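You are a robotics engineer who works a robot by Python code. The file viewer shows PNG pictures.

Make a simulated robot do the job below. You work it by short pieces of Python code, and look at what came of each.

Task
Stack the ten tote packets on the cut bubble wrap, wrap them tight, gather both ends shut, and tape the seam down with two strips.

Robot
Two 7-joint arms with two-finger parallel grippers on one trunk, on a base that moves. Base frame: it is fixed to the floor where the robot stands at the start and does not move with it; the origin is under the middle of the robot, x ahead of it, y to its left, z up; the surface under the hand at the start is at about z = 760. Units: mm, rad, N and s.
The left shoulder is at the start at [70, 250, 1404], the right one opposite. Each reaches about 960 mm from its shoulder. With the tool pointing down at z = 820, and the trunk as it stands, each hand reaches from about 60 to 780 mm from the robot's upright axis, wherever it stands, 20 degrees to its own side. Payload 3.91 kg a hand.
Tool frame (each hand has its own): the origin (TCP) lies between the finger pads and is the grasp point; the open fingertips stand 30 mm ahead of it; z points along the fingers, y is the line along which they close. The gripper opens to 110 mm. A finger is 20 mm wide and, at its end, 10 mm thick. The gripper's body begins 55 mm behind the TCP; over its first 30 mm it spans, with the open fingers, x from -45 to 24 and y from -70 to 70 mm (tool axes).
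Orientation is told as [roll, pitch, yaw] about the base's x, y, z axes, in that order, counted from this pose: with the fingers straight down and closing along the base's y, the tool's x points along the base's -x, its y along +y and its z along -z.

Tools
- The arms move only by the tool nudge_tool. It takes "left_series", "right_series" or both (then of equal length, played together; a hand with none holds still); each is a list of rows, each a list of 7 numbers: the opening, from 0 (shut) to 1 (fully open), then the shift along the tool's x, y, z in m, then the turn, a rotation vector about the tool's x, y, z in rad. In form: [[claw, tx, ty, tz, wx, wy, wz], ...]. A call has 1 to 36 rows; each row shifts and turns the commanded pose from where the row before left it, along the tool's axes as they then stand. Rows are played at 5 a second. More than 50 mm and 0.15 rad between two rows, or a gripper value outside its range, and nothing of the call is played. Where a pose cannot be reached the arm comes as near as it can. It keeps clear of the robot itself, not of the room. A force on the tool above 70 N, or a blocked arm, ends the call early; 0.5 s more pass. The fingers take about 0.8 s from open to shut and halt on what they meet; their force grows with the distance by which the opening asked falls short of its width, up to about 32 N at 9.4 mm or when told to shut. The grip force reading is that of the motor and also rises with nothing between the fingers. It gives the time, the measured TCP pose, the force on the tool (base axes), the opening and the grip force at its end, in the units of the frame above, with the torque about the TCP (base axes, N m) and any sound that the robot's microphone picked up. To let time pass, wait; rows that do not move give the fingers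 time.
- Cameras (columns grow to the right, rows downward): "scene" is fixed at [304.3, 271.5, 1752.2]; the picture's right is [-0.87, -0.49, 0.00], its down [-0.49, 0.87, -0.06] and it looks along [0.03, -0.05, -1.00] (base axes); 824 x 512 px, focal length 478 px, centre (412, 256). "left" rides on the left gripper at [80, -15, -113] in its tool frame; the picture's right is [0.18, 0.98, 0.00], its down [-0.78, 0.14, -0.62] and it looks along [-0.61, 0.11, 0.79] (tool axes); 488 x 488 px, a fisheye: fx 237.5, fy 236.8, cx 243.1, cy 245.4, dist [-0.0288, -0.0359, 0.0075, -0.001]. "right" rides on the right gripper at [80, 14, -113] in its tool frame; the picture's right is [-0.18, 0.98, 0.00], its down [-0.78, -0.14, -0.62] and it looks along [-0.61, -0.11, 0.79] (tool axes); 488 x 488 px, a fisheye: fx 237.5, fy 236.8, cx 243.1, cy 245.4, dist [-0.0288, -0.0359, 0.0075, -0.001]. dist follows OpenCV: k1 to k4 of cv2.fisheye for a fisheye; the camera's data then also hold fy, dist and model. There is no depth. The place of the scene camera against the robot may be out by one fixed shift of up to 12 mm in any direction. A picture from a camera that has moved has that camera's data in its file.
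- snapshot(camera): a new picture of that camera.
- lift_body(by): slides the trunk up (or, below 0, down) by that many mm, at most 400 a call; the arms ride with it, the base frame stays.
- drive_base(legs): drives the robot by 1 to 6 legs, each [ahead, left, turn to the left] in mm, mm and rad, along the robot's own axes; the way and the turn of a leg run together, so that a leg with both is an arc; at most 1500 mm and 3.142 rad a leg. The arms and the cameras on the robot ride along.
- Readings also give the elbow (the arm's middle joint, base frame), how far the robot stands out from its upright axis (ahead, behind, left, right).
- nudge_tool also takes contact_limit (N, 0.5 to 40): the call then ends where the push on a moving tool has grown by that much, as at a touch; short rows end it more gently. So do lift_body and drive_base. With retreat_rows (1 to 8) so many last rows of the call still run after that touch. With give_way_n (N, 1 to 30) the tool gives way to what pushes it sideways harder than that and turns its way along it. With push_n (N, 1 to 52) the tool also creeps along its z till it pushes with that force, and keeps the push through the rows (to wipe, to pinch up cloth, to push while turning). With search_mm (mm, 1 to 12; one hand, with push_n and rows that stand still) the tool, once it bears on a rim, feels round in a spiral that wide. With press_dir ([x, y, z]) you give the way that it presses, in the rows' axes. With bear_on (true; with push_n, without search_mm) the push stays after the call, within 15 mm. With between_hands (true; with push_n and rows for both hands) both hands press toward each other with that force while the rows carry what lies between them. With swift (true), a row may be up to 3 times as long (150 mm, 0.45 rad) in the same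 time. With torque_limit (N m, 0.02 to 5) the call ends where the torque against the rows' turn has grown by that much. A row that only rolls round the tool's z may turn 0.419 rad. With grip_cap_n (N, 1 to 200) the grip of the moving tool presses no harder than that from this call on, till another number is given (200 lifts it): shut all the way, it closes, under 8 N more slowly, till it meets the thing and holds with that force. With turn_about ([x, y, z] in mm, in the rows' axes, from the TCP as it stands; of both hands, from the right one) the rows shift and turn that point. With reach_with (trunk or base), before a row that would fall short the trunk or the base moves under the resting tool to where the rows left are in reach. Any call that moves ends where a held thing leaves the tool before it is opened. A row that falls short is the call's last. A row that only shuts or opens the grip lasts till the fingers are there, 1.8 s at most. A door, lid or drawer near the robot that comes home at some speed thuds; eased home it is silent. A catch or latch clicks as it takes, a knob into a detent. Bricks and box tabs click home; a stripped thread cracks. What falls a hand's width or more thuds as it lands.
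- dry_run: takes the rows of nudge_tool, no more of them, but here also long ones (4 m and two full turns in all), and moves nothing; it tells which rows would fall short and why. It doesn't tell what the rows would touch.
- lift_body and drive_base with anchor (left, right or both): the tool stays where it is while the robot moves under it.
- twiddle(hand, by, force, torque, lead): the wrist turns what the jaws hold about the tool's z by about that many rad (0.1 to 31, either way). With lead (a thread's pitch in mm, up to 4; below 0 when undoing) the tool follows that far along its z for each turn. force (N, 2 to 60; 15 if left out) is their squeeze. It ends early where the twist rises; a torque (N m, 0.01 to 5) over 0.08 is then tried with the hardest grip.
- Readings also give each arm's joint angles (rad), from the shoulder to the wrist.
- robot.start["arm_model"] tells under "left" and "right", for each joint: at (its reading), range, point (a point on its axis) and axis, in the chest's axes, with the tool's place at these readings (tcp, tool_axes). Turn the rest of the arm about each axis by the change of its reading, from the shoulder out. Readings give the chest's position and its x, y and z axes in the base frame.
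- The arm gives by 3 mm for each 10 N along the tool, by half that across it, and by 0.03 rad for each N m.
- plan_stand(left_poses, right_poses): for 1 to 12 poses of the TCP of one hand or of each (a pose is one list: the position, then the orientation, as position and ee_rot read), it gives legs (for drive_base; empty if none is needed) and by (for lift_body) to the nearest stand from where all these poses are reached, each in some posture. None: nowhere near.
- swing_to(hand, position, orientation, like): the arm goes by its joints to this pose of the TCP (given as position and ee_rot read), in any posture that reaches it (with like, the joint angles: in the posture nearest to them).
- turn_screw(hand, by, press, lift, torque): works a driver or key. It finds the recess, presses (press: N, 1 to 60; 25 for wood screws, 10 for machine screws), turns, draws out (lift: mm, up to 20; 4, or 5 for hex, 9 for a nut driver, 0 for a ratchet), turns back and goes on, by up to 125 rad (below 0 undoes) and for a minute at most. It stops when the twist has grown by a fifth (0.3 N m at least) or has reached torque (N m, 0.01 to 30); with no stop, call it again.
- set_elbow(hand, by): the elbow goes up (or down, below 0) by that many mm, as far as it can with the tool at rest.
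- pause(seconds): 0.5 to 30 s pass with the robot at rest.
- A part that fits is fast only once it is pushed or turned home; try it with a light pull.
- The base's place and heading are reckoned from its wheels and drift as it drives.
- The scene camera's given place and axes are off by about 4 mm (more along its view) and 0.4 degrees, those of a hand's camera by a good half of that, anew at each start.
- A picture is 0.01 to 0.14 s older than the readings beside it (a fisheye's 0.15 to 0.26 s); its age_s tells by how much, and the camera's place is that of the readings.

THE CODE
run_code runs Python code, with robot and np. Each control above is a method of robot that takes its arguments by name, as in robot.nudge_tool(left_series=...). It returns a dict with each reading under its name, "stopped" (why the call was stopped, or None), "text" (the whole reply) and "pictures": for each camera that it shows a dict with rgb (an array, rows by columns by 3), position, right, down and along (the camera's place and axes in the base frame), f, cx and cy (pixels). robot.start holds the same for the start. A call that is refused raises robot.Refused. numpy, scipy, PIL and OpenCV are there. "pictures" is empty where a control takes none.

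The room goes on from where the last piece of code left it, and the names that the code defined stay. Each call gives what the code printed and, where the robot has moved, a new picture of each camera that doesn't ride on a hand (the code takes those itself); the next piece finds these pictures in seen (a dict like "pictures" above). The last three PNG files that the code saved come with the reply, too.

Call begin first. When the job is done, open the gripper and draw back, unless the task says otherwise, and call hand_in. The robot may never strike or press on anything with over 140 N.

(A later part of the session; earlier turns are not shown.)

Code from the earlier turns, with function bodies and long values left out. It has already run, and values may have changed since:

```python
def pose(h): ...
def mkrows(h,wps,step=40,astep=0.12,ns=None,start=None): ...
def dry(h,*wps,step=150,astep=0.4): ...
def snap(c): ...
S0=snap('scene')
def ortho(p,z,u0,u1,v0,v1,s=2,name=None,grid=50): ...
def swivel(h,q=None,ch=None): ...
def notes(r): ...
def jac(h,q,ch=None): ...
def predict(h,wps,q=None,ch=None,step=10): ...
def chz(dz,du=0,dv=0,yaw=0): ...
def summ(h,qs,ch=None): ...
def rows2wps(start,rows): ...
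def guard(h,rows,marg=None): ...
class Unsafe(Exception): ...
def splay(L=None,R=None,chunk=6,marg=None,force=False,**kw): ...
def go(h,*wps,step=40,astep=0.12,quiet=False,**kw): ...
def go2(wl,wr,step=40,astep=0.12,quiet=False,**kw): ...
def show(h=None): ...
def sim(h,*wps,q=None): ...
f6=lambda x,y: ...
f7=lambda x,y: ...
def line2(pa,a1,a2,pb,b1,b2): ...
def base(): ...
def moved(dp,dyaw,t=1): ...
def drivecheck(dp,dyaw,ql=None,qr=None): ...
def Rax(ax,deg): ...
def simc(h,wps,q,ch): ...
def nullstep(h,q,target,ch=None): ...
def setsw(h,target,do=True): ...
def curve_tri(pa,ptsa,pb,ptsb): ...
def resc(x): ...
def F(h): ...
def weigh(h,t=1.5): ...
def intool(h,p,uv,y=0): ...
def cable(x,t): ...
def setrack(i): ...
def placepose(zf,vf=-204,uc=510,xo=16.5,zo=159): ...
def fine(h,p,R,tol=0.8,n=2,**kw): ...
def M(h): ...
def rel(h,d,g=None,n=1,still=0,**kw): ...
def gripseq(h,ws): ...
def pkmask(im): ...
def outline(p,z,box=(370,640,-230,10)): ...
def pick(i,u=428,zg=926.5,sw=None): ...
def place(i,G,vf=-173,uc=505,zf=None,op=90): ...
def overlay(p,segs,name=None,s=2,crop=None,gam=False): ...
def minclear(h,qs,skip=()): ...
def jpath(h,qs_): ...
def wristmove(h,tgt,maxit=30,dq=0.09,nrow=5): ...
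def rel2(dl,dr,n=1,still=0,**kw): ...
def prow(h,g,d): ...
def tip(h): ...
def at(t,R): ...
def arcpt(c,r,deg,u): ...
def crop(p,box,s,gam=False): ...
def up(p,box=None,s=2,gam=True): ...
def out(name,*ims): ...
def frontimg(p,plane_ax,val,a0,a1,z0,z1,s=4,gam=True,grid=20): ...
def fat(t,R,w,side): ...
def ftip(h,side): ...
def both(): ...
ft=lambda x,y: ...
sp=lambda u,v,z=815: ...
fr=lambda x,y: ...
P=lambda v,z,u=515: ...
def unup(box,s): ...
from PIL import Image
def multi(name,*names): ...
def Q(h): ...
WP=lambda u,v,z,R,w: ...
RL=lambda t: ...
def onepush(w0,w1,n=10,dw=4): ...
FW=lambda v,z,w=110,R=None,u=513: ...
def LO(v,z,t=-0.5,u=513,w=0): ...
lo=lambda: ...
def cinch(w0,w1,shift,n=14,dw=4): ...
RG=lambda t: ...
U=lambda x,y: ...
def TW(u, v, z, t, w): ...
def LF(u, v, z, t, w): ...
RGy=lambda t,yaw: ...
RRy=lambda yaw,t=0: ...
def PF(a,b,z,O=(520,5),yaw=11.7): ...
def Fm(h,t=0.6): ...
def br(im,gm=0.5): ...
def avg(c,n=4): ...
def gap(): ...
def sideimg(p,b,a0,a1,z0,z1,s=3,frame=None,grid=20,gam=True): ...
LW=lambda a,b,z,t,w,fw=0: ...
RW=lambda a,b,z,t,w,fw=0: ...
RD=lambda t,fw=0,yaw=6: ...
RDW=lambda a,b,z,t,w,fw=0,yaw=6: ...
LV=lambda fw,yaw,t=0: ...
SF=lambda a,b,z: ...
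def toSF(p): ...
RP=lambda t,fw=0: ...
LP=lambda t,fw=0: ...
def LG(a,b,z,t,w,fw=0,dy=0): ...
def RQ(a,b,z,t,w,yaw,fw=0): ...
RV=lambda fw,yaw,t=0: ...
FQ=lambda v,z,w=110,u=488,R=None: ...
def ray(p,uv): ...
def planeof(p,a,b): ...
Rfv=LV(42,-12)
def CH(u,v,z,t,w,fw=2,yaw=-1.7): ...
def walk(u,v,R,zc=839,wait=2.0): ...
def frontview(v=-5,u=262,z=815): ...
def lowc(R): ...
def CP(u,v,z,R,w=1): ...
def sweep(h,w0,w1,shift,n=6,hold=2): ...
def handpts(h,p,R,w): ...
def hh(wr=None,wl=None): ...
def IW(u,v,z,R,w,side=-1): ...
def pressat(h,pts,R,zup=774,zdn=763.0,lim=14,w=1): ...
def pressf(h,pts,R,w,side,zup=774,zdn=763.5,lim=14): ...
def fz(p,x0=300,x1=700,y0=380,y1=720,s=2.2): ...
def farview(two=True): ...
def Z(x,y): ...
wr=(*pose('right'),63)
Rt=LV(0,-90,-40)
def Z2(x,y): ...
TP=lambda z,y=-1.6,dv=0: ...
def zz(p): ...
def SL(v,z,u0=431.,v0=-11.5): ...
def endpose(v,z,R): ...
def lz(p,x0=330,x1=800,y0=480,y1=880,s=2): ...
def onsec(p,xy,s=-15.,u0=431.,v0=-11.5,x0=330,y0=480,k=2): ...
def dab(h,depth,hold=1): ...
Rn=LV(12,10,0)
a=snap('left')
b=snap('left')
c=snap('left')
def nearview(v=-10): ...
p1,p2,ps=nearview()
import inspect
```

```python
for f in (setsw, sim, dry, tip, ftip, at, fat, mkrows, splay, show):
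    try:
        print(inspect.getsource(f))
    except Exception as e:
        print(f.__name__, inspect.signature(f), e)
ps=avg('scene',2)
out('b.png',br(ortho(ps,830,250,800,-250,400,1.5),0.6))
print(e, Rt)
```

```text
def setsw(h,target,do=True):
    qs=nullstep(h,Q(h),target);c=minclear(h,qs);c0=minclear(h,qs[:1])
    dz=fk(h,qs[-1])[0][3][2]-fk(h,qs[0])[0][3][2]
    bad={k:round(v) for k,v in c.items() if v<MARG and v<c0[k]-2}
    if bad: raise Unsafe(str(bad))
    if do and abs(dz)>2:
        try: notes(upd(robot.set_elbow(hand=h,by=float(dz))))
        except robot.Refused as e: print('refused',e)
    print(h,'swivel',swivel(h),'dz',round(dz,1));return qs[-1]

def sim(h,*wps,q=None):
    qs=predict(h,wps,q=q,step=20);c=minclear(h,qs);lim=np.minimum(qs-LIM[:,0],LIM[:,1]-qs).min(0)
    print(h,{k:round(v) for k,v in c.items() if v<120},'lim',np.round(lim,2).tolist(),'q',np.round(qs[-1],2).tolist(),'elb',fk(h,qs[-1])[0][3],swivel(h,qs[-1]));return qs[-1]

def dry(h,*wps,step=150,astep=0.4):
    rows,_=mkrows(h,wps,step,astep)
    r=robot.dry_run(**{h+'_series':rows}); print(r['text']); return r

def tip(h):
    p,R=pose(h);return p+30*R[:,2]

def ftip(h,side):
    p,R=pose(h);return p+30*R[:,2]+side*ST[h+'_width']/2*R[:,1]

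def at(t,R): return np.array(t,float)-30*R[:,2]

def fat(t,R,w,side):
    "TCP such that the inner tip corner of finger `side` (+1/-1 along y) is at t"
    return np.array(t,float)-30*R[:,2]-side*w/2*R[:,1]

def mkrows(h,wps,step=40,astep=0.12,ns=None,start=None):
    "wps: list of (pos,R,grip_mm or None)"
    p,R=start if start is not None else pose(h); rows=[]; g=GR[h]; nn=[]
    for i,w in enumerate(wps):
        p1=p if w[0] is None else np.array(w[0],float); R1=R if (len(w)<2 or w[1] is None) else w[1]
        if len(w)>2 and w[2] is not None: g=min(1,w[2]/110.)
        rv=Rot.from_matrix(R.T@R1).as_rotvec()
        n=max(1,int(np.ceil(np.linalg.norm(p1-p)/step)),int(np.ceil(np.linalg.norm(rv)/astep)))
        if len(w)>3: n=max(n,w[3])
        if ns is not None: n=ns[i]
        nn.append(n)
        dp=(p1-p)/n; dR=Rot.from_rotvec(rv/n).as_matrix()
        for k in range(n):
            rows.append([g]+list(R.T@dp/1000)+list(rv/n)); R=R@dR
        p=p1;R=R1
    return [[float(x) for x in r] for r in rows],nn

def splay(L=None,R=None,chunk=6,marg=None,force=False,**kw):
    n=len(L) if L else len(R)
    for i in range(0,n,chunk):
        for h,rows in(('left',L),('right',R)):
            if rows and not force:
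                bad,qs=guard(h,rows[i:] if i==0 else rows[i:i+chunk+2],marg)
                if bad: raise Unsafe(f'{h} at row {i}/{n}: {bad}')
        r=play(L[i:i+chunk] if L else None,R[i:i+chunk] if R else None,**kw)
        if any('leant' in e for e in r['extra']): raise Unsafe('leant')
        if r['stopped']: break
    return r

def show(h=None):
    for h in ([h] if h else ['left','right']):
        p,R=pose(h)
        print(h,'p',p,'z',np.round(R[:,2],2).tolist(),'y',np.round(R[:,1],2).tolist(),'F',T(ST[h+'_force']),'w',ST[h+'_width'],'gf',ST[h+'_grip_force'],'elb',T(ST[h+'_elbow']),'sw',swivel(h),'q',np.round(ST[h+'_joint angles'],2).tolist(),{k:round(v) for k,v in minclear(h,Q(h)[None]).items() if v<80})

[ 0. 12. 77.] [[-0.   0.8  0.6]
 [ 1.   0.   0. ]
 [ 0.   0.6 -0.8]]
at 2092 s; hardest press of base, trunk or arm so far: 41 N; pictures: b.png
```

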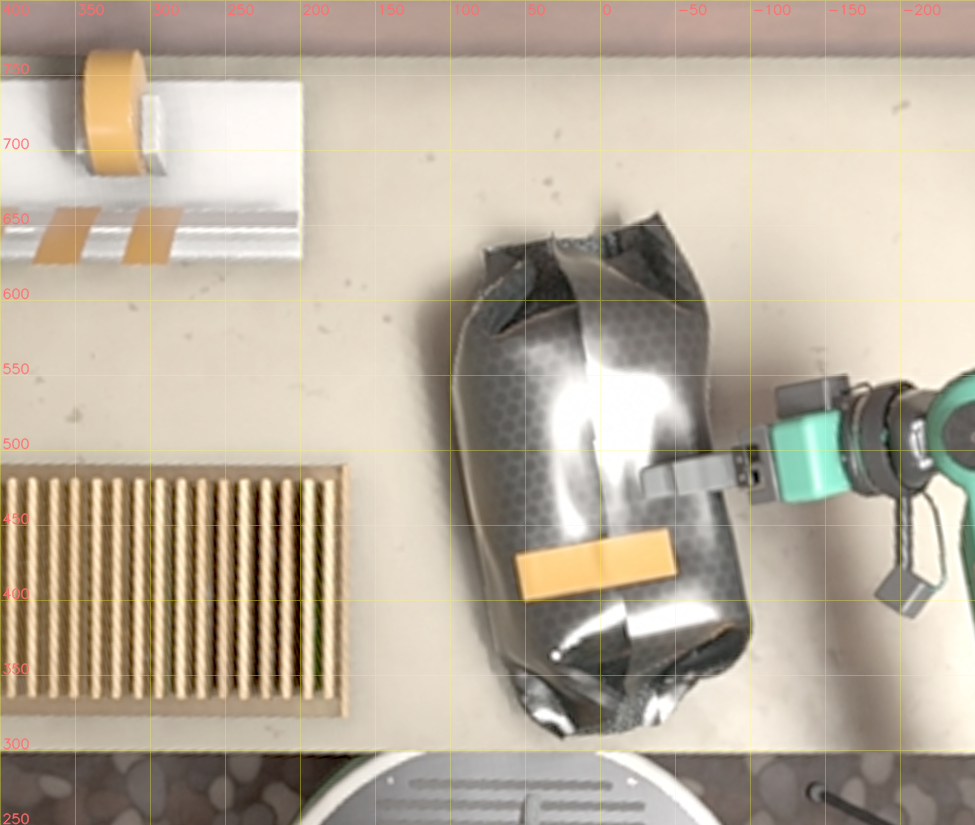

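```python
out('b.png',br(ortho(ps,800,290,520,140,420,3.5),0.6))
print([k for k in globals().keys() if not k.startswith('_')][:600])
```

```text
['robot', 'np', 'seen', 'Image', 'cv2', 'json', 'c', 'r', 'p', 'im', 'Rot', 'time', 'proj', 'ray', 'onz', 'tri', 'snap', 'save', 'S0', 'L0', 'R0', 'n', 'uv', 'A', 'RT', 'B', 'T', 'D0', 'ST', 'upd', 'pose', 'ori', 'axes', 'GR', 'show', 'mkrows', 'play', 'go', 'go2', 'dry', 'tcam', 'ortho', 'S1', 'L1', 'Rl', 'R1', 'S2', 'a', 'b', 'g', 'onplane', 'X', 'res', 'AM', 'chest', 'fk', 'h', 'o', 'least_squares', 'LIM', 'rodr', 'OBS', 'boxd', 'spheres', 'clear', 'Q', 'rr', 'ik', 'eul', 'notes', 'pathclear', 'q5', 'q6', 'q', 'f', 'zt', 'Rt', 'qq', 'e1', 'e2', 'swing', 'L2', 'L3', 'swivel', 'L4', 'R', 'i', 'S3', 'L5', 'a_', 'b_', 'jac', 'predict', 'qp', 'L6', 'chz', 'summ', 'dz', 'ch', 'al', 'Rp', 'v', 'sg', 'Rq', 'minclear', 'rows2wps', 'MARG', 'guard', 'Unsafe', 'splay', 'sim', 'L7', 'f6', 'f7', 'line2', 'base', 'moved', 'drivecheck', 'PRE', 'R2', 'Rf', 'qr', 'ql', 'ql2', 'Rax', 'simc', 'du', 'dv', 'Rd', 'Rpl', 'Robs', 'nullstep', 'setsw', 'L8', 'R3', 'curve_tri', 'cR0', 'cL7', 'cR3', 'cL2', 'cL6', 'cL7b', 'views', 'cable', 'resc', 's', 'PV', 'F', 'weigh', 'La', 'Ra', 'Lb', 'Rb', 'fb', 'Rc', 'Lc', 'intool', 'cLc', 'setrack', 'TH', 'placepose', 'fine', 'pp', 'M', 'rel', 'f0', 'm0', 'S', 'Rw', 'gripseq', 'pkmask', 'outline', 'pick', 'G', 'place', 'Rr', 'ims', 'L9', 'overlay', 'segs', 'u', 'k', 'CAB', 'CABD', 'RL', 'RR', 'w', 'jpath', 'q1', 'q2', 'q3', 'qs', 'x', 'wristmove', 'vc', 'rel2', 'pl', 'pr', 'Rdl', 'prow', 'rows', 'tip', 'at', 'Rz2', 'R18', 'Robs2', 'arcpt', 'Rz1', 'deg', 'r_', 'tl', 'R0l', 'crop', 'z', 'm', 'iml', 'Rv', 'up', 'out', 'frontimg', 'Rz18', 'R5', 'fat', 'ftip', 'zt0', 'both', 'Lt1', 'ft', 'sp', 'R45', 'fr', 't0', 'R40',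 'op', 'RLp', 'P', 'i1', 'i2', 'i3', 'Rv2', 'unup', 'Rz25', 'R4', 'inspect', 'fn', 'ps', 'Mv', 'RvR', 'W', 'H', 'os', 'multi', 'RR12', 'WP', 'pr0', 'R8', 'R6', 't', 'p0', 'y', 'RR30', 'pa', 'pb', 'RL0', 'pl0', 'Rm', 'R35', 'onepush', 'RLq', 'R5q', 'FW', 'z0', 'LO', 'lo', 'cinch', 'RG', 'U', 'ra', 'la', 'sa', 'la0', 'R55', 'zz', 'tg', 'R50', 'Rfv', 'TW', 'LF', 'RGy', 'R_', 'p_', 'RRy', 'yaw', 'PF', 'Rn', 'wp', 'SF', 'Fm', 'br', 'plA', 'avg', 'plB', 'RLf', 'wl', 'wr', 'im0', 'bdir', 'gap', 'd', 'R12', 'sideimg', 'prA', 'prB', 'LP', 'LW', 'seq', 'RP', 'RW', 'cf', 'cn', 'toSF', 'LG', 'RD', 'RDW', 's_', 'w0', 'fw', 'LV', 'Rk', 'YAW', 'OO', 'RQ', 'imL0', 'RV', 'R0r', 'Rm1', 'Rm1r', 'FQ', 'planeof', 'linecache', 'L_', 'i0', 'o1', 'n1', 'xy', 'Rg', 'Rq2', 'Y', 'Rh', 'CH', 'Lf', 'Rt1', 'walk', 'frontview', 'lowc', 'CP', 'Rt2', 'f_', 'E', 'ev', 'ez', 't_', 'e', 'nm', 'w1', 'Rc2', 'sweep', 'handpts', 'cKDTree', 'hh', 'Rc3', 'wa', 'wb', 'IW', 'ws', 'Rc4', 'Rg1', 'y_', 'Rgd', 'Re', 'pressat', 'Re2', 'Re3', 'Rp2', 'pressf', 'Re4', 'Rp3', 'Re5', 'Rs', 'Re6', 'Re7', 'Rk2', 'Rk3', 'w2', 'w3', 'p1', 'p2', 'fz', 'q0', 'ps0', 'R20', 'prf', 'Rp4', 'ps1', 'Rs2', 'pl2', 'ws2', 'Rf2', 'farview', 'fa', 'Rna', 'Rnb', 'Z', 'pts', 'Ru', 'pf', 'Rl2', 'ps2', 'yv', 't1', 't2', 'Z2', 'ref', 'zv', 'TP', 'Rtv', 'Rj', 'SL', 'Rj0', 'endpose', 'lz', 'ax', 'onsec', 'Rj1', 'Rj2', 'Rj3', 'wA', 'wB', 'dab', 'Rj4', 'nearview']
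at 2092 s; hardest press of base, trunk or arm so far: 41 N; pictures: b.png
```

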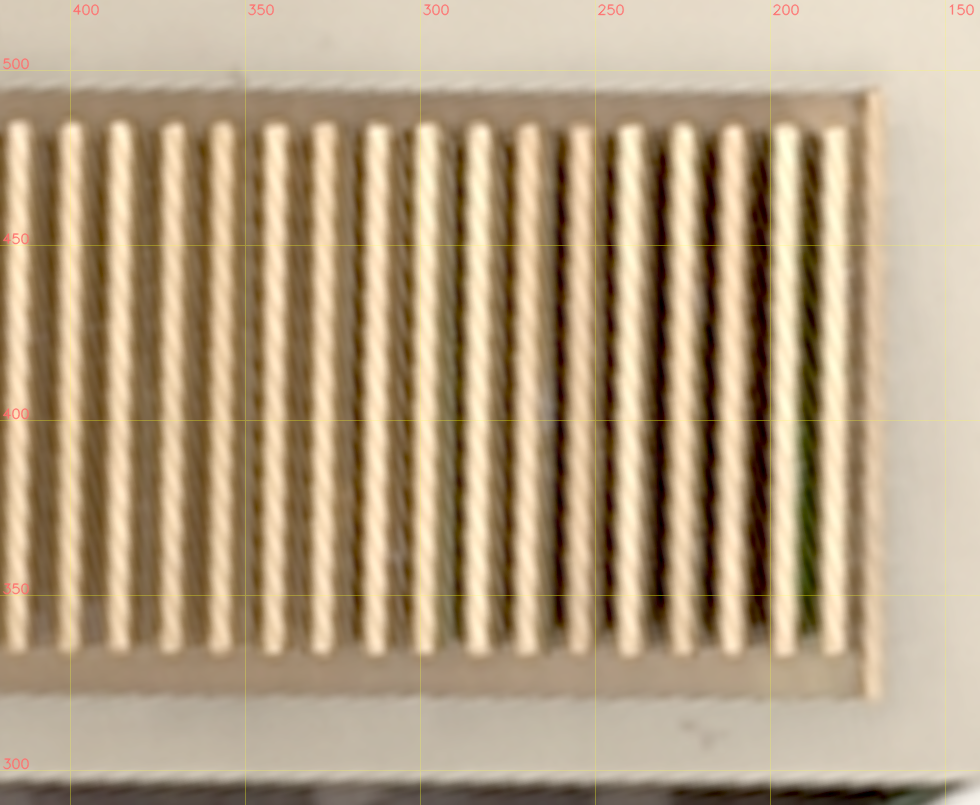

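```python
print(type(S0), S0.keys() if isinstance(S0,dict) else None)
Image.fromarray(np.vstack([robot.start['pictures']['scene']['rgb'], ps['rgb'].astype(np.uint8)])).resize((1236,1536)).save('c.png')
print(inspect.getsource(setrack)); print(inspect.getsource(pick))
```

```text
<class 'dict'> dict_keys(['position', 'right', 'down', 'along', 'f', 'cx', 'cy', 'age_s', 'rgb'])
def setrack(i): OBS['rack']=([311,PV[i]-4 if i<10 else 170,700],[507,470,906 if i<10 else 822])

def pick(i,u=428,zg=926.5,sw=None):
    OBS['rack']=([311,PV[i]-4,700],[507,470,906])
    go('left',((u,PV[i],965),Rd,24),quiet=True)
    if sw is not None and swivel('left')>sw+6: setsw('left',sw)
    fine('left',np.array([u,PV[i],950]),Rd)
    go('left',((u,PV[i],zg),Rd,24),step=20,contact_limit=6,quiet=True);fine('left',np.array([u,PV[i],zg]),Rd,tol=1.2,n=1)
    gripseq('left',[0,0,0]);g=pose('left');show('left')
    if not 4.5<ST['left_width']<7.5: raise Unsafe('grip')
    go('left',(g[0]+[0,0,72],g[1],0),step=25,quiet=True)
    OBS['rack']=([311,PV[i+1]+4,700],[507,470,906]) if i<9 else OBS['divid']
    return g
at 2092 s; hardest press of base, trunk or arm so far: 41 N; pictures: c.png
```

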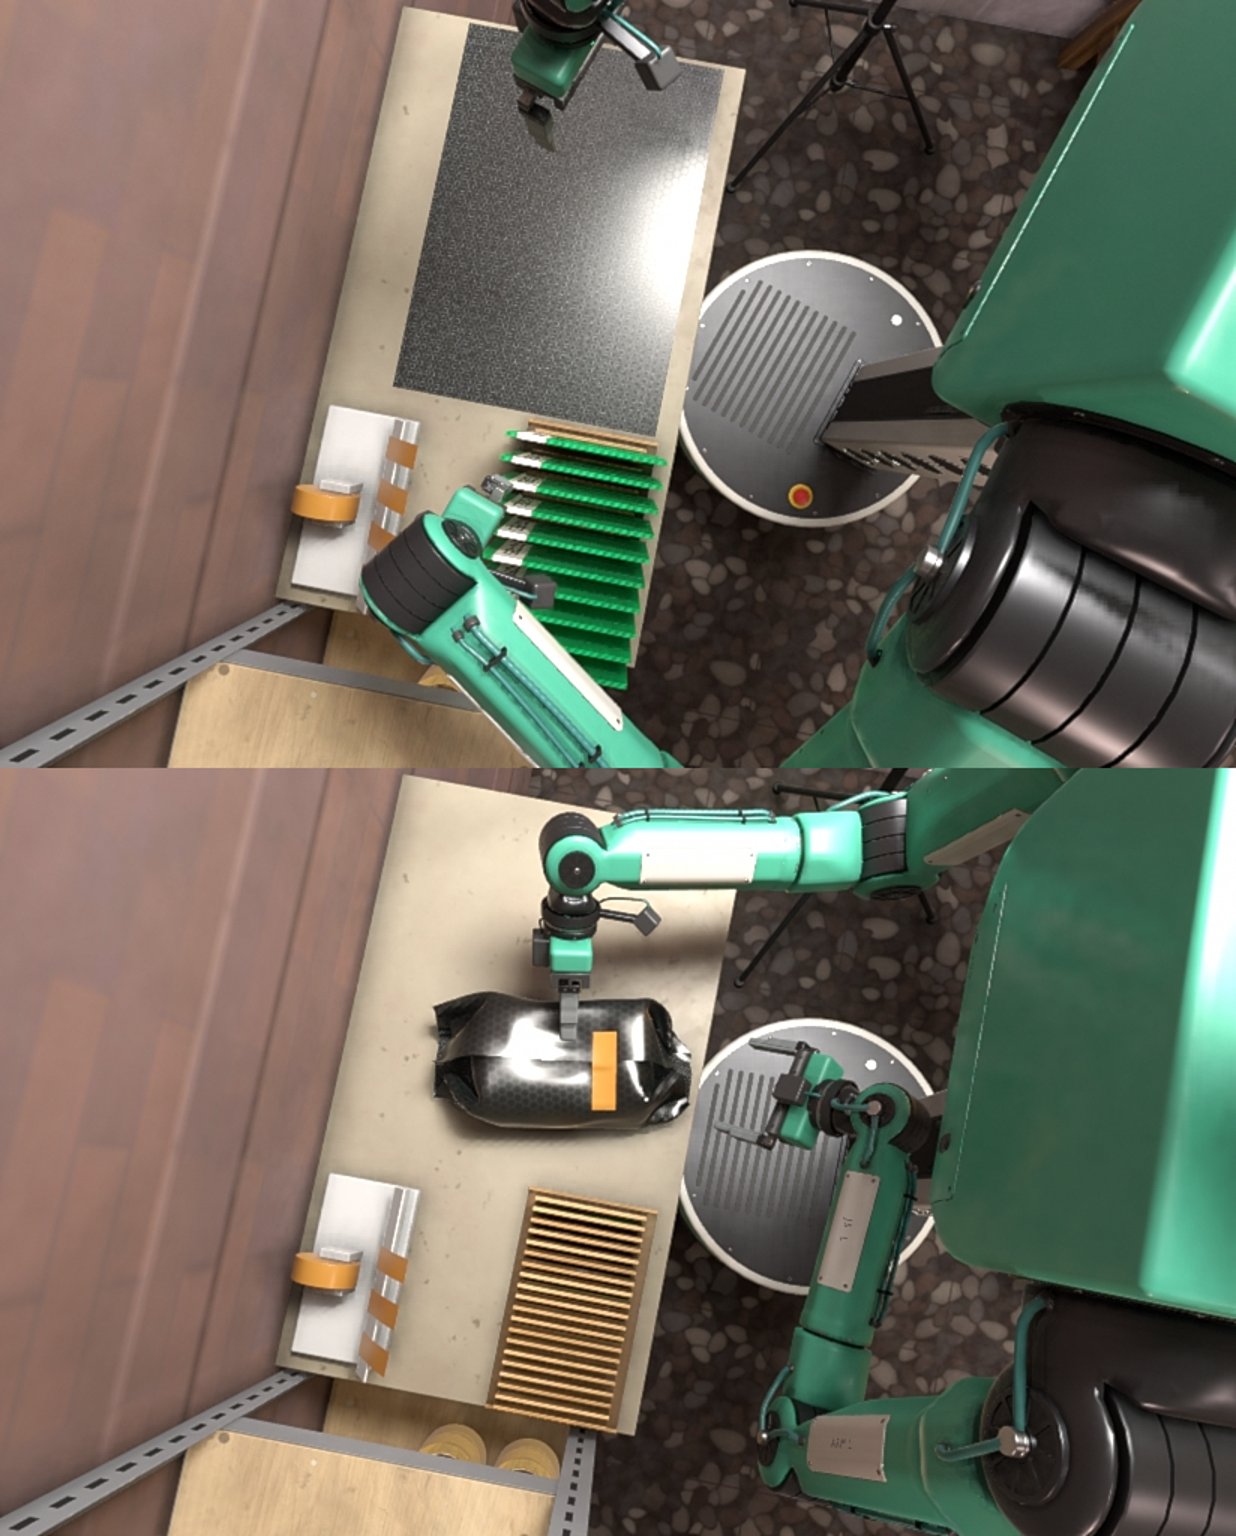

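```python
wr=(*pose('right'),63)
route=[WP(262,-5,850,Rfv,110),WP(330,60,885,LV(25,0,0),110),WP(420,100,890,LV(12,5,0),110),WP(560,105,885,LV(6,10,0),110),WP(690,100,875,LV(0,10,22),110)]
print(swivel('left'))
q=sim('left',*route)
print([hh(wr,w) for w in route])
```

```text
11.6
left {'post1': 58, 'board': 73, 'wall': 77, 'tape': 45} lim [1.29, 0.65, 0.91, 0.24, 1.98, 0.2, 1.51] q [0.72, 0.24, -0.64, 1.17, 0.88, -1.44, 0.63] elb [ 338.7  334.2 1058.4] 36.1
[159, 130, 75, 95, 186]
at 2092 s; hardest press of base, trunk or arm so far: 41 N; pictures: none, as the robot has not moved
```

```python
go('left',*route[:3]); 
go('left',*route[3:])
fa=farview()
show('left')
```

```text
left p [416.3 100.2 919.8] z [0.21, 0.01, -0.98] y [-0.08, 1.0, -0.0] F [-0.8  0.4 -0.1] w 110.0 gf 0.0 elb [ 214.6  412.6 1007.9] sw 40.7 q [0.37, 0.46, -0.96, 2.12, 0.4, -1.81, 1.16] {}
left p [688.5 112.6 905.8] z [0.07, -0.36, -0.93] y [-0.16, 0.92, -0.37] F [1.  0.7 0.3] w 110.0 gf 0.1 elb [ 338.5  338.1 1056.6] sw 36.3 q [0.72, 0.25, -0.64, 1.2, 0.88, -1.46, 0.65] {'post1': 78, 'wall': 79, 'tape': 51}
left p [689.1 112.5 902.1] z [0.06, -0.37, -0.93] y [-0.16, 0.91, -0.37] F [ 0.4 -0.4  0.9] w 110.0 gf 0.0 elb [ 337.8  338.8 1057.2] sw 36.7 q [0.72, 0.25, -0.65, 1.19, 0.89, -1.44, 0.64] {'post1': 78, 'wall': 79, 'tape': 46}
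at 2102 s; hardest press of base, trunk or arm so far: 41 N; pictures: scene, a.png
```

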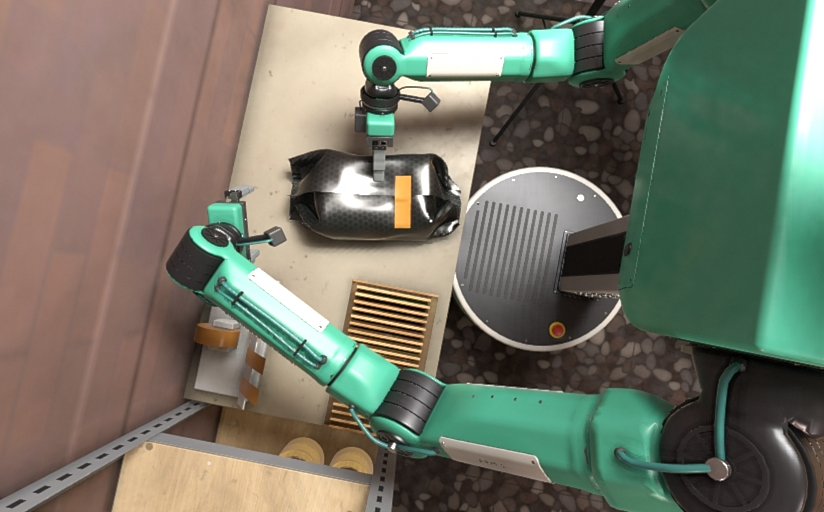

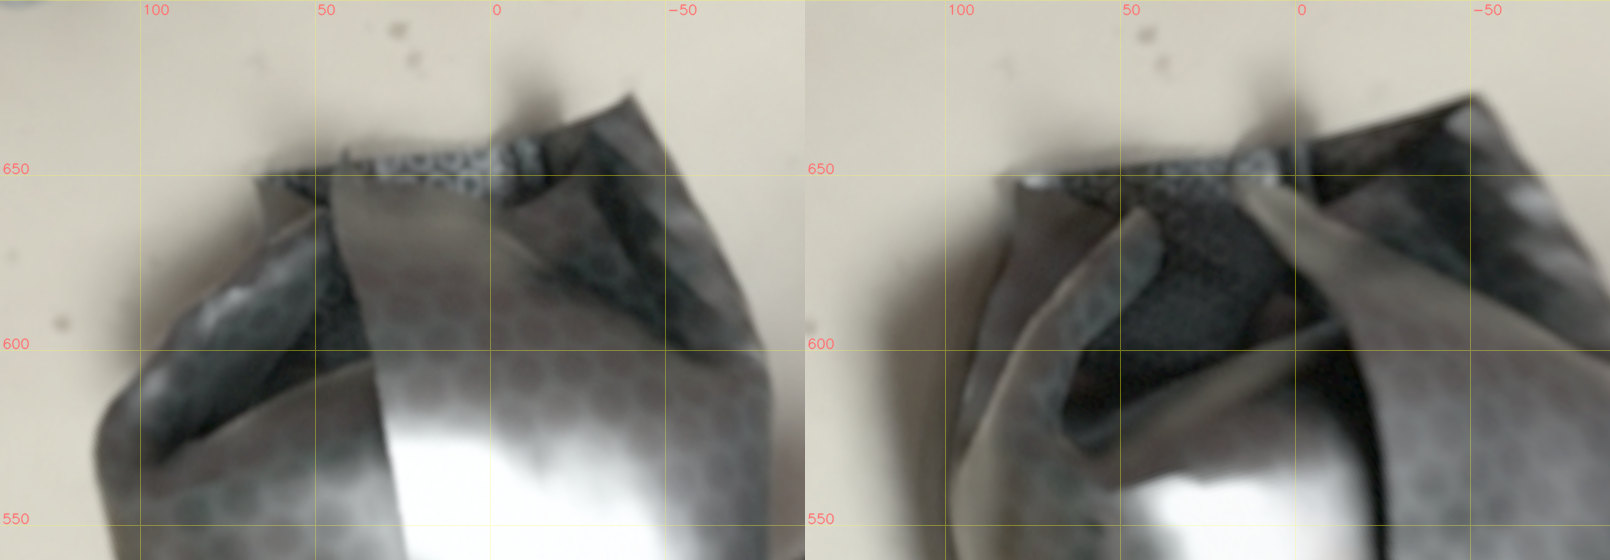

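```python
def tri2(pa,A,pb,Bv,z):
    "A,B: (u,v) ortho coords at plane z in pics pa,pb"
    o1=np.array(pa['position']);o2=np.array(pb['position'])
    d1=np.array([A[0],A[1],z])-o1;d2=np.array([Bv[0],Bv[1],z])-o2
    t=np.linalg.lstsq(np.c_[d1,-d2],o2-o1,rcond=None)[0]
    return (o1+t[0]*d1+o2+t[1]*d2)/2, round(float(np.linalg.norm(o1+t[0]*d1-o2-t[1]*d2)),1)
print(fa[0]['position'],fa[1]['position'])
for nm,A_,B_ in [('R corner',(650,44),(649,17)),('r ear tip',(673,-40),(673,-52)),('l root',(649,67),(649,85)),('l ear tip',(642,47),(641,43)),('l fold corner',(568,95),(572,62)),('r root',(660,-15),(659,-2))]:
    print(nm,tri2(fa[0],A_,fa[1],B_,800))
out('a.png',br(up(fa[0]['rgb'][60:420,40:460],2) if False else fa[0]['rgb'].astype(np.uint8),0.6),br(fa[1]['rgb'].astype(np.uint8),0.6))
```

```text
[ 610.9    6.2 1012.6] [ 605.3  125.6 1011.6]
R corner (array([641.9,  37. , 839.1]), 1.8)
r ear tip (array([667.1, -35.8, 819.4]), 0.5)
l root (array([656.2,  77.8, 762.5]), 1.0)
l ear tip (array([640.4,  45.7, 806.8]), 1.1)
l fold corner (array([578.3,  75.7, 846.1]), 1.9)
r root (array([665.8, -17.6, 774.2]), 0.4)
at 2102 s; hardest press of base, trunk or arm so far: 41 N; pictures: a.png
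```

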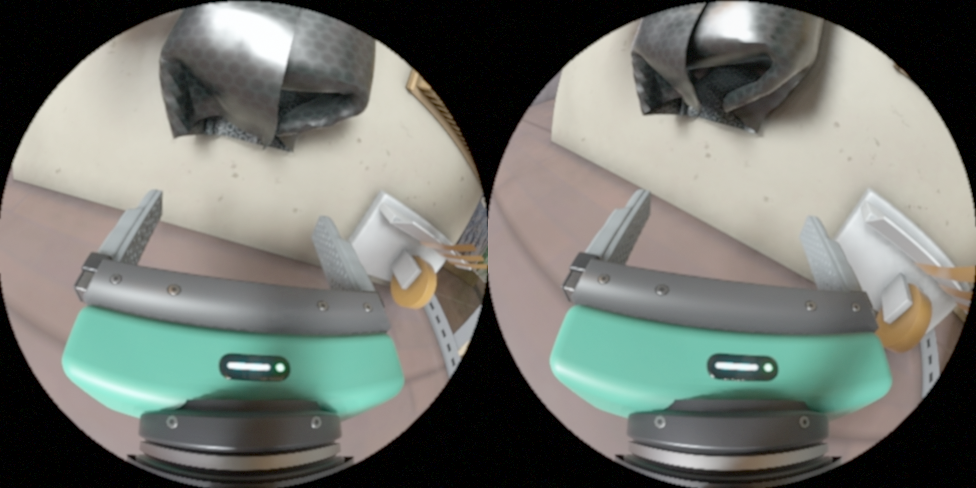

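```python
Rk=LV(-8,13,0)
seq=[WP(660,40,885,Rk,0),WP(624,22,870,Rk,0),WP(620,22,825,Rk,0),WP(606,20,800,Rk,0),WP(602,19,785,Rk,0)]
print([hh(wr,w) for w in seq]); sim('left',*seq)
go('left',*seq[:2],step=25)
go('left',seq[2],step=8,contact_limit=8)
a=snap('left')
go('left',*seq[3:],step=5,contact_limit=8)
b=snap('left')
print(tip('left'))
out('a.png',br(a['rgb'].astype(np.uint8),0.6),br(b['rgb'].astype(np.uint8),0.6))
```

```text
[121, 81, 56, 34, 28]
left {'post1': 78, 'board': 109, 'wall': 68, 'tape': 46} lim [1.87, 0.45, 1.67, 0.97, 1.98, 0.26, 2.05] q [0.71, 0.05, -0.89, 1.02, 0.67, -1.58, 0.91] elb [ 341.5  252.1 1046.6] 37.6
left p [627.6  21.8 900.6] z [-0.13, -0.03, -0.99] y [-0.22, 0.97, -0.0] F [ 0.7  0.5 -0.7] w 0.1 gf 18.7 elb [ 363.1  262.  1068.8] sw 37.1 q [0.79, 0.07, -0.84, 1.14, 0.71, -1.75, 0.95] {}
left p [625.1  23.6 855.4] z [-0.14, -0.03, -0.99] y [-0.22, 0.97, -0.0] F [ 0.9 -0.3 -0.5] w 0.1 gf 18.7 elb [ 353.2  254.8 1055.8] sw 36.9 q [0.75, 0.05, -0.86, 1.06, 0.68, -1.66, 0.92] {}
left p [605.5  18.5 813.6] z [-0.14, -0.03, -0.99] y [-0.22, 0.98, 0.0] F [-0.2  0.3 -0.5] w 0.1 gf 18.5 elb [ 338.2  251.6 1044.1] sw 36.4 q [0.7, 0.04, -0.88, 1.03, 0.65, -1.6, 0.92] {}
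[601.4  17.7 783.9]
at 2109 s; hardest press of base, trunk or arm so far: 41 N; pictures: scene, a.png
```

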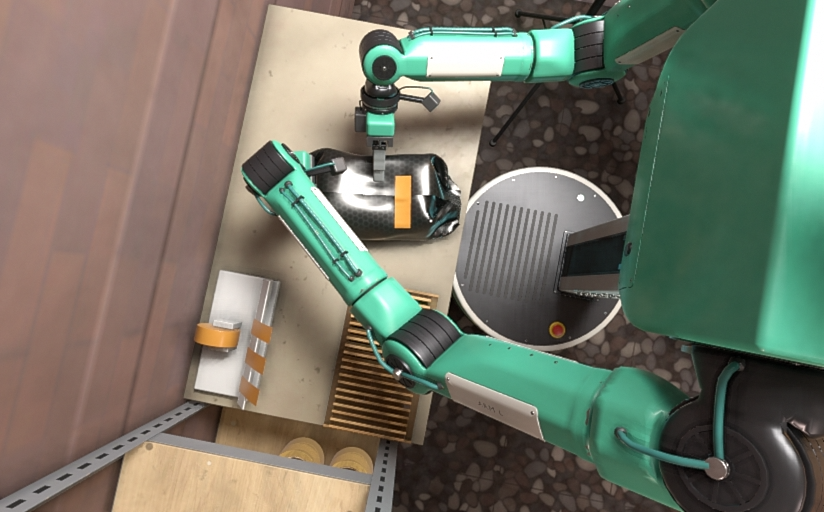

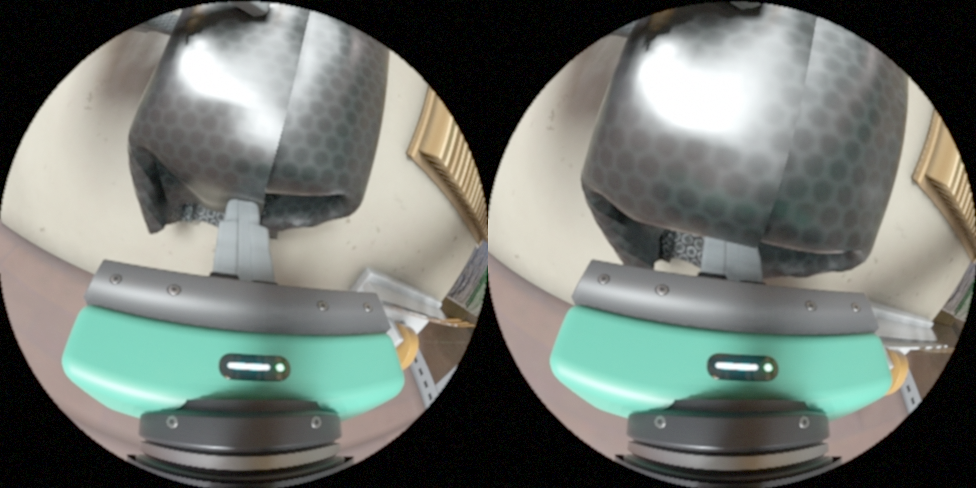

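```python
go('left',WP(622,10,792,Rk,0),WP(648,8,835,Rk,0),WP(670,15,865,Rk,0),step=10,quiet=True)
fa=farview()
ps=avg('scene',2)
out('b.png',br(ortho(ps,830,280,700,-150,160,2),0.6))
```

```text
at 2115 s; hardest press of base, trunk or arm so far: 41 N; pictures: scene, a.png, b.png
```

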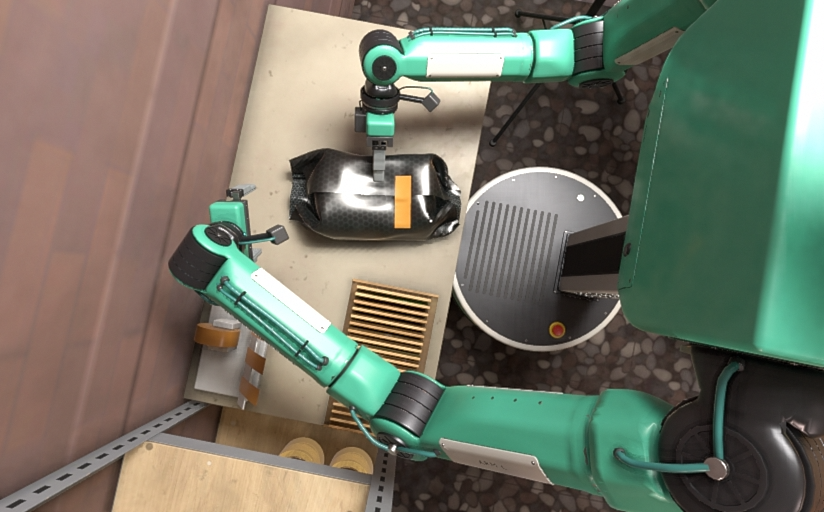

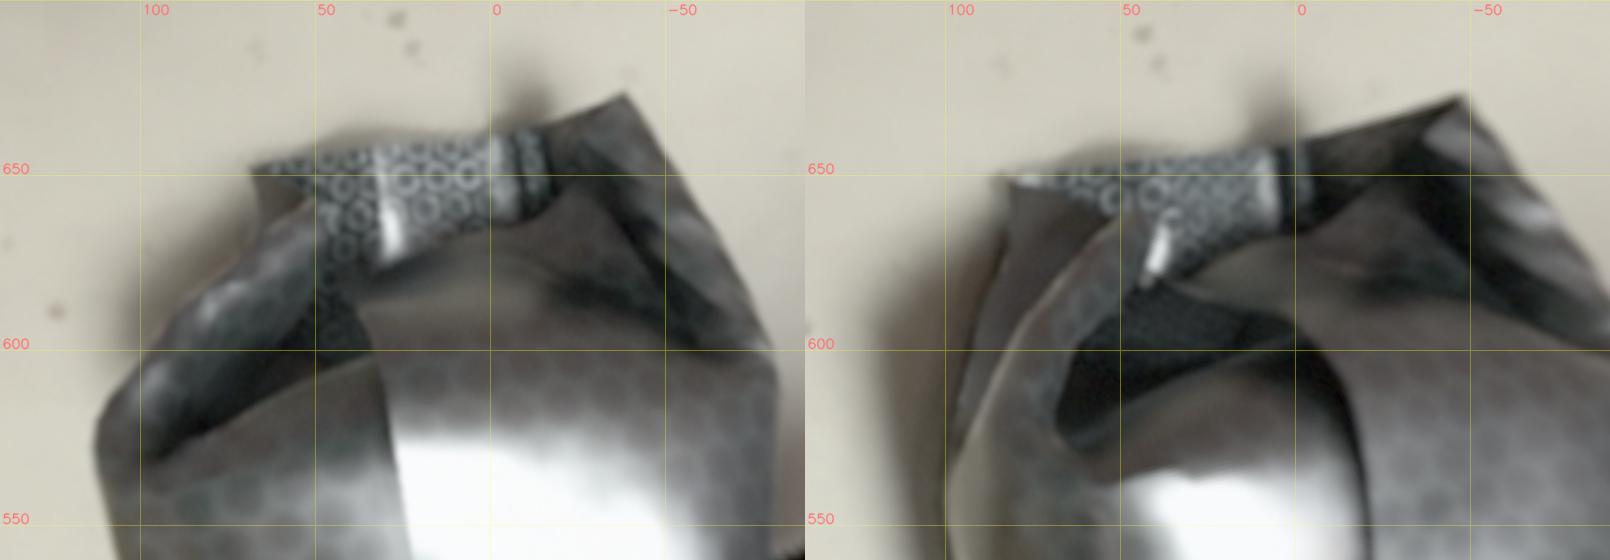

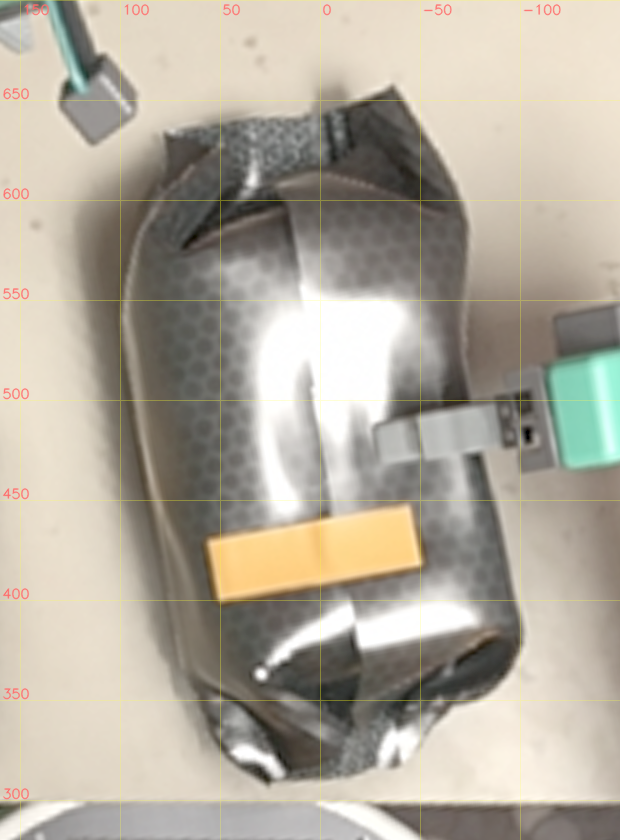

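```python
Re=LV(-6,-15,0)
seq=[WP(675,10,875,LV(-3,0,0),0),WP(662,-40,855,Re,0),WP(655,-80,838,Re,0),WP(650,-78,798,Re,0),WP(645,-22,793,Re,0),WP(640,-2,792,Re,0),WP(640,0,778,Re,0)]
print([hh(wr,w) for w in seq]); sim('left',*seq)
```

```text
[101, 74, 41, 30, 49, 57, 59]
left {'post1': 74, 'board': 105, 'wall': 72, 'tape': 50} lim [1.87, 0.13, 1.56, 0.41, 1.97, 0.38, 2.3] q [0.84, -0.05, -1.01, 0.76, 0.72, -1.48, 0.41] elb [ 374.1  210.9 1082.6] 44.0
at 2115 s; hardest press of base, trunk or arm so far: 41 N; pictures: none, as the robot has not moved
```

```python
go('left',*seq[:3],step=25,quiet=True)
go('left',seq[3],step=10,quiet=True,contact_limit=6)
a=snap('left')
go('left',seq[4],step=7,quiet=True)
b=snap('left')
go('left',*seq[5:],step=5)
c_=snap('left')
print(tip('left'))
out('a.png',*[br(x['rgb'][:330].astype(np.uint8),0.6) for x in (a,b,c_)])
```

```text
left p [643.6  -0.9 807.8] z [-0.1, 0.03, -0.99] y [0.26, 0.97, 0.0] F [-1.2  0.1  0. ] w 0.0 gf 24.7 elb [ 368.3  212.6 1081.8] sw 43.0 q [0.83, -0.05, -0.99, 0.78, 0.7, -1.49, 0.42] {}
[640.5   0.  778. ]
at 2125 s; hardest press of base, trunk or arm so far: 41 N; pictures: scene, a.png
```

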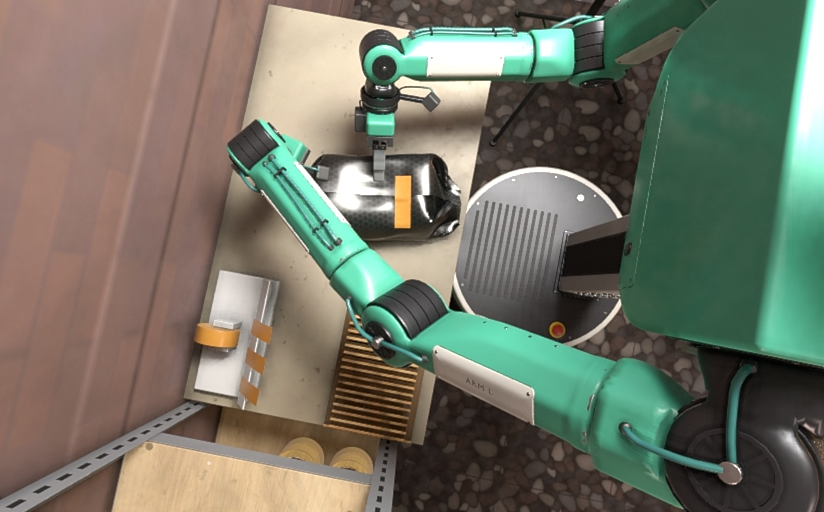

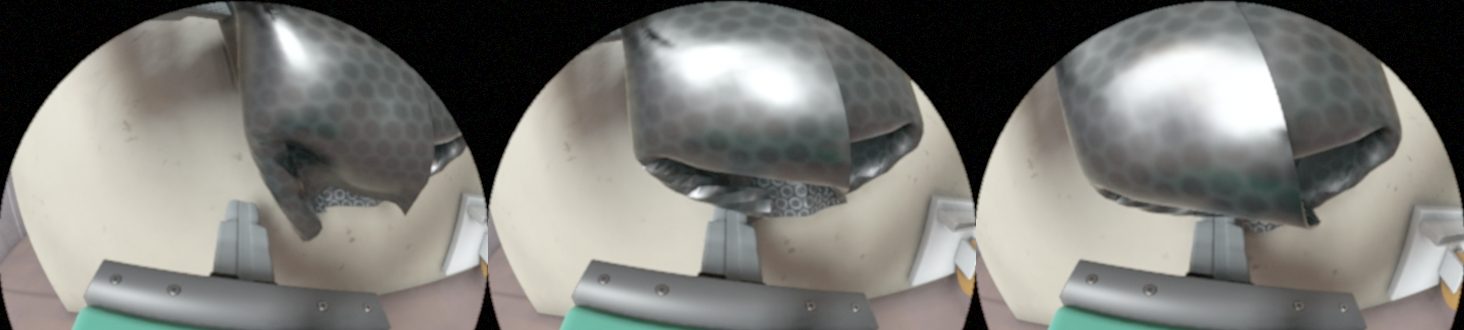

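```python
pressat('left',[(642,-3),(640,-18),(624,-20)],Re,zup=775,zdn=763.5,lim=12,w=0)
go('left',WP(624,-20,772,Re,0),WP(660,-15,774,Re,0),WP(690,-5,790,Re,0),WP(690,10,850,LV(-3,0,0),0),step=12,quiet=True)
fa=farview()
ps=avg('scene',2)
out('b.png',br(ortho(ps,830,280,700,-150,160,2),0.6))
```

```text
[642.   -3.1 767.2] [0.6 1.2 7.4]
[641.2 -17.5 767.4] [-1.4  0.4  9.8]
NOTE: ["stopped in row 4 (left hand): the force on the tool changed by as much as was asked; the commanded pose now lies on the row's line, as far along as the tool got"]
[624.5 -22.  767.9] [0.4 0.6 4.3]
at 2138 s; hardest press of base, trunk or arm so far: 41 N; pictures: scene, a.png, b.png
```

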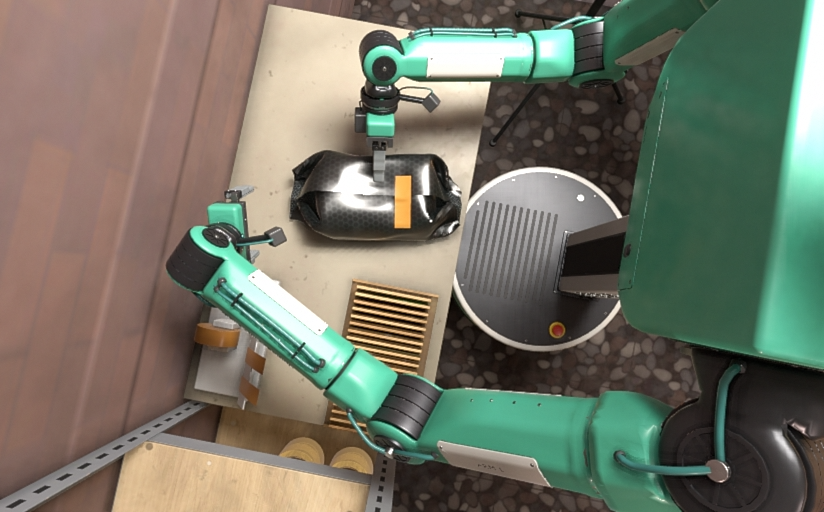

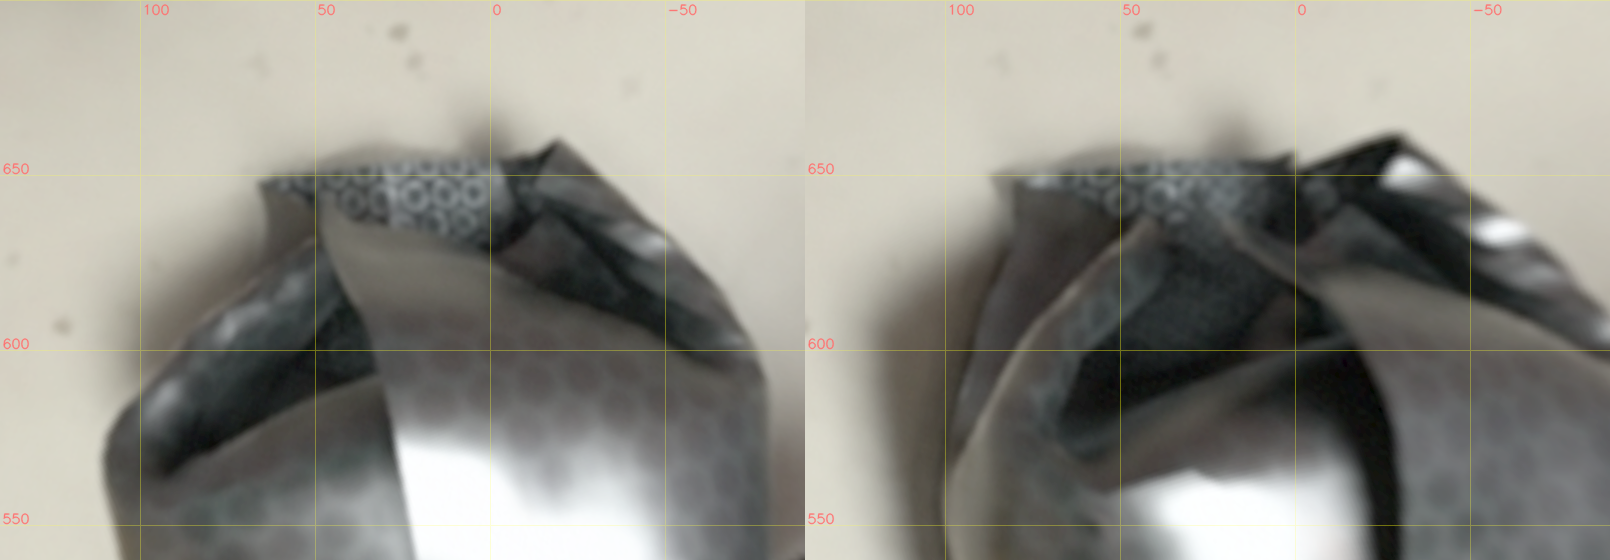

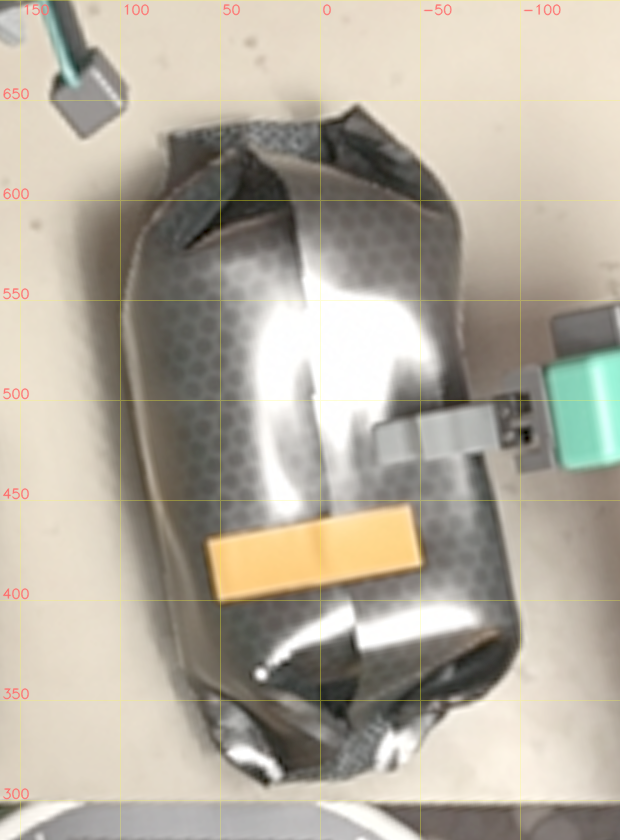

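```python
seq=[WP(660,40,885,Rk,0),WP(626,27,868,Rk,0),WP(622,26,825,Rk,0),WP(607,23,800,Rk,0),WP(602,22,783,Rk,0)]
go('left',*seq[:2],step=25,quiet=True)
go('left',seq[2],step=8,contact_limit=8,quiet=True)
go('left',*seq[3:],step=5,contact_limit=8)
go('left',WP(622,16,790,Rk,0),WP(648,18,825,Rk,0),WP(680,22,850,Rk,0),step=10,quiet=True)
fa=farview(False)
Rq_=LV(-6,8,0)
seq=[WP(700,32,800,Rq_,110),WP(692,30,765,Rq_,110),WP(655,26,763.5,Rq_,110)]
print([hh(wr,w) for w in seq]); sim('left',*seq)
```

```text
left p [604.1  21.8 812.9] z [-0.14, -0.03, -0.99] y [-0.23, 0.97, 0.01] F [ 0.2  0.3 -0.4] w 0.1 gf 25.1 elb [ 342.3  262.3 1048.2] sw 39.6 q [0.72, 0.06, -0.92, 1.04, 0.7, -1.58, 0.94] {}
[114, 99, 73]
left {'wall': 44, 'tape': 113} lim [1.97, 0.23, 1.61, 0.26, 2.11, 0.42, 2.15] q [0.82, -0.01, -0.95, 0.76, 0.72, -1.44, 0.75] elb [ 369.   229.4 1075.6] 42.8
at 2150 s; hardest press of base, trunk or arm so far: 41 N; pictures: scene, a.png
```

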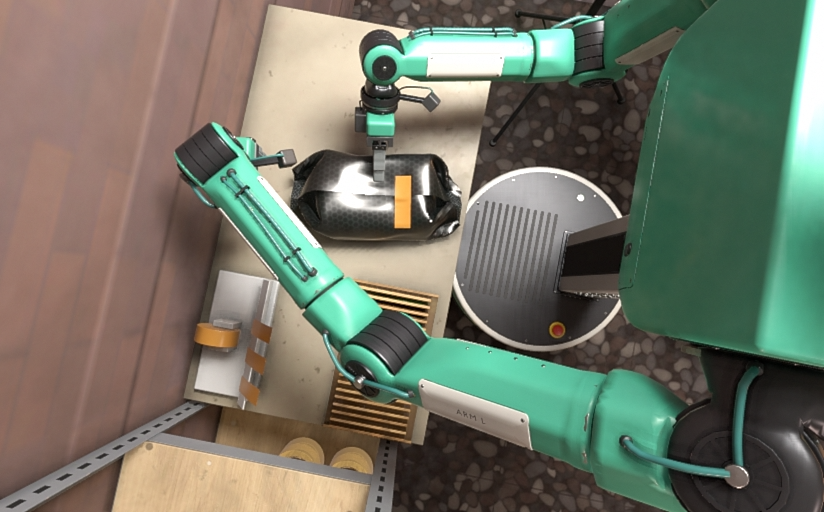

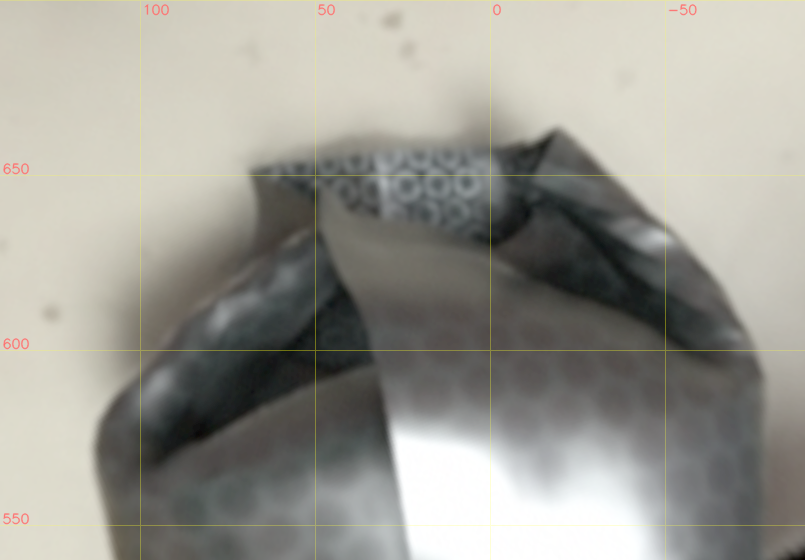

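```python
go('left',seq[0],step=20,quiet=True)
go('left',seq[1],step=8,contact_limit=6)
go('left',seq[2],step=8,contact_limit=6)
a=snap('left')
sweep('left',110,70,(-14,1,0)); show('left')
b=snap('left')
sweep('left',70,42,(-12,0,0)); show('left')
c_=snap('left')
out('a.png',*[br(x['rgb'][:330].astype(np.uint8),0.6) for x in (a,b,c_)])
```

```text
left p [695.1  31.5 795.9] z [-0.1, -0.01, -0.99] y [-0.14, 0.99, 0.0] F [ 0.5 -0.4 -0.5] w 110.1 gf 0.0 elb [ 394.9  177.2 1119.6] sw 41.6 q [0.95, -0.14, -0.9, 0.39, 0.72, -1.33, 0.59] {'wall': 47}
left p [656.   26.1 792. ] z [-0.1, -0.01, -0.99] y [-0.14, 0.99, 0.0] F [-0.6  0.5  0. ] w 110.1 gf 0.0 elb [ 367.3  219.2 1074.9] sw 40.8 q [0.82, -0.03, -0.92, 0.72, 0.69, -1.44, 0.73] {}
left p [643.3  27.3 792.6] z [-0.11, -0.01, -0.99] y [-0.14, 0.99, 0.0] F [0.7 0.2 0.9] w 69.9 gf 0.1 elb [ 363.5  234.7 1067.1] sw 42.5 q [0.8, 0.0, -0.96, 0.8, 0.71, -1.46, 0.77] {}
left p [632.7  27.3 792.7] z [-0.11, -0.01, -0.99] y [-0.14, 0.99, 0.0] F [0.5 0.9 0.7] w 42.3 gf 0.1 elb [ 358.   243.2 1059.6] sw 42.2 q [0.77, 0.03, -0.96, 0.87, 0.7, -1.48, 0.8] {}
at 2160 s; hardest press of base, trunk or arm so far: 41 N; pictures: scene, a.png
```

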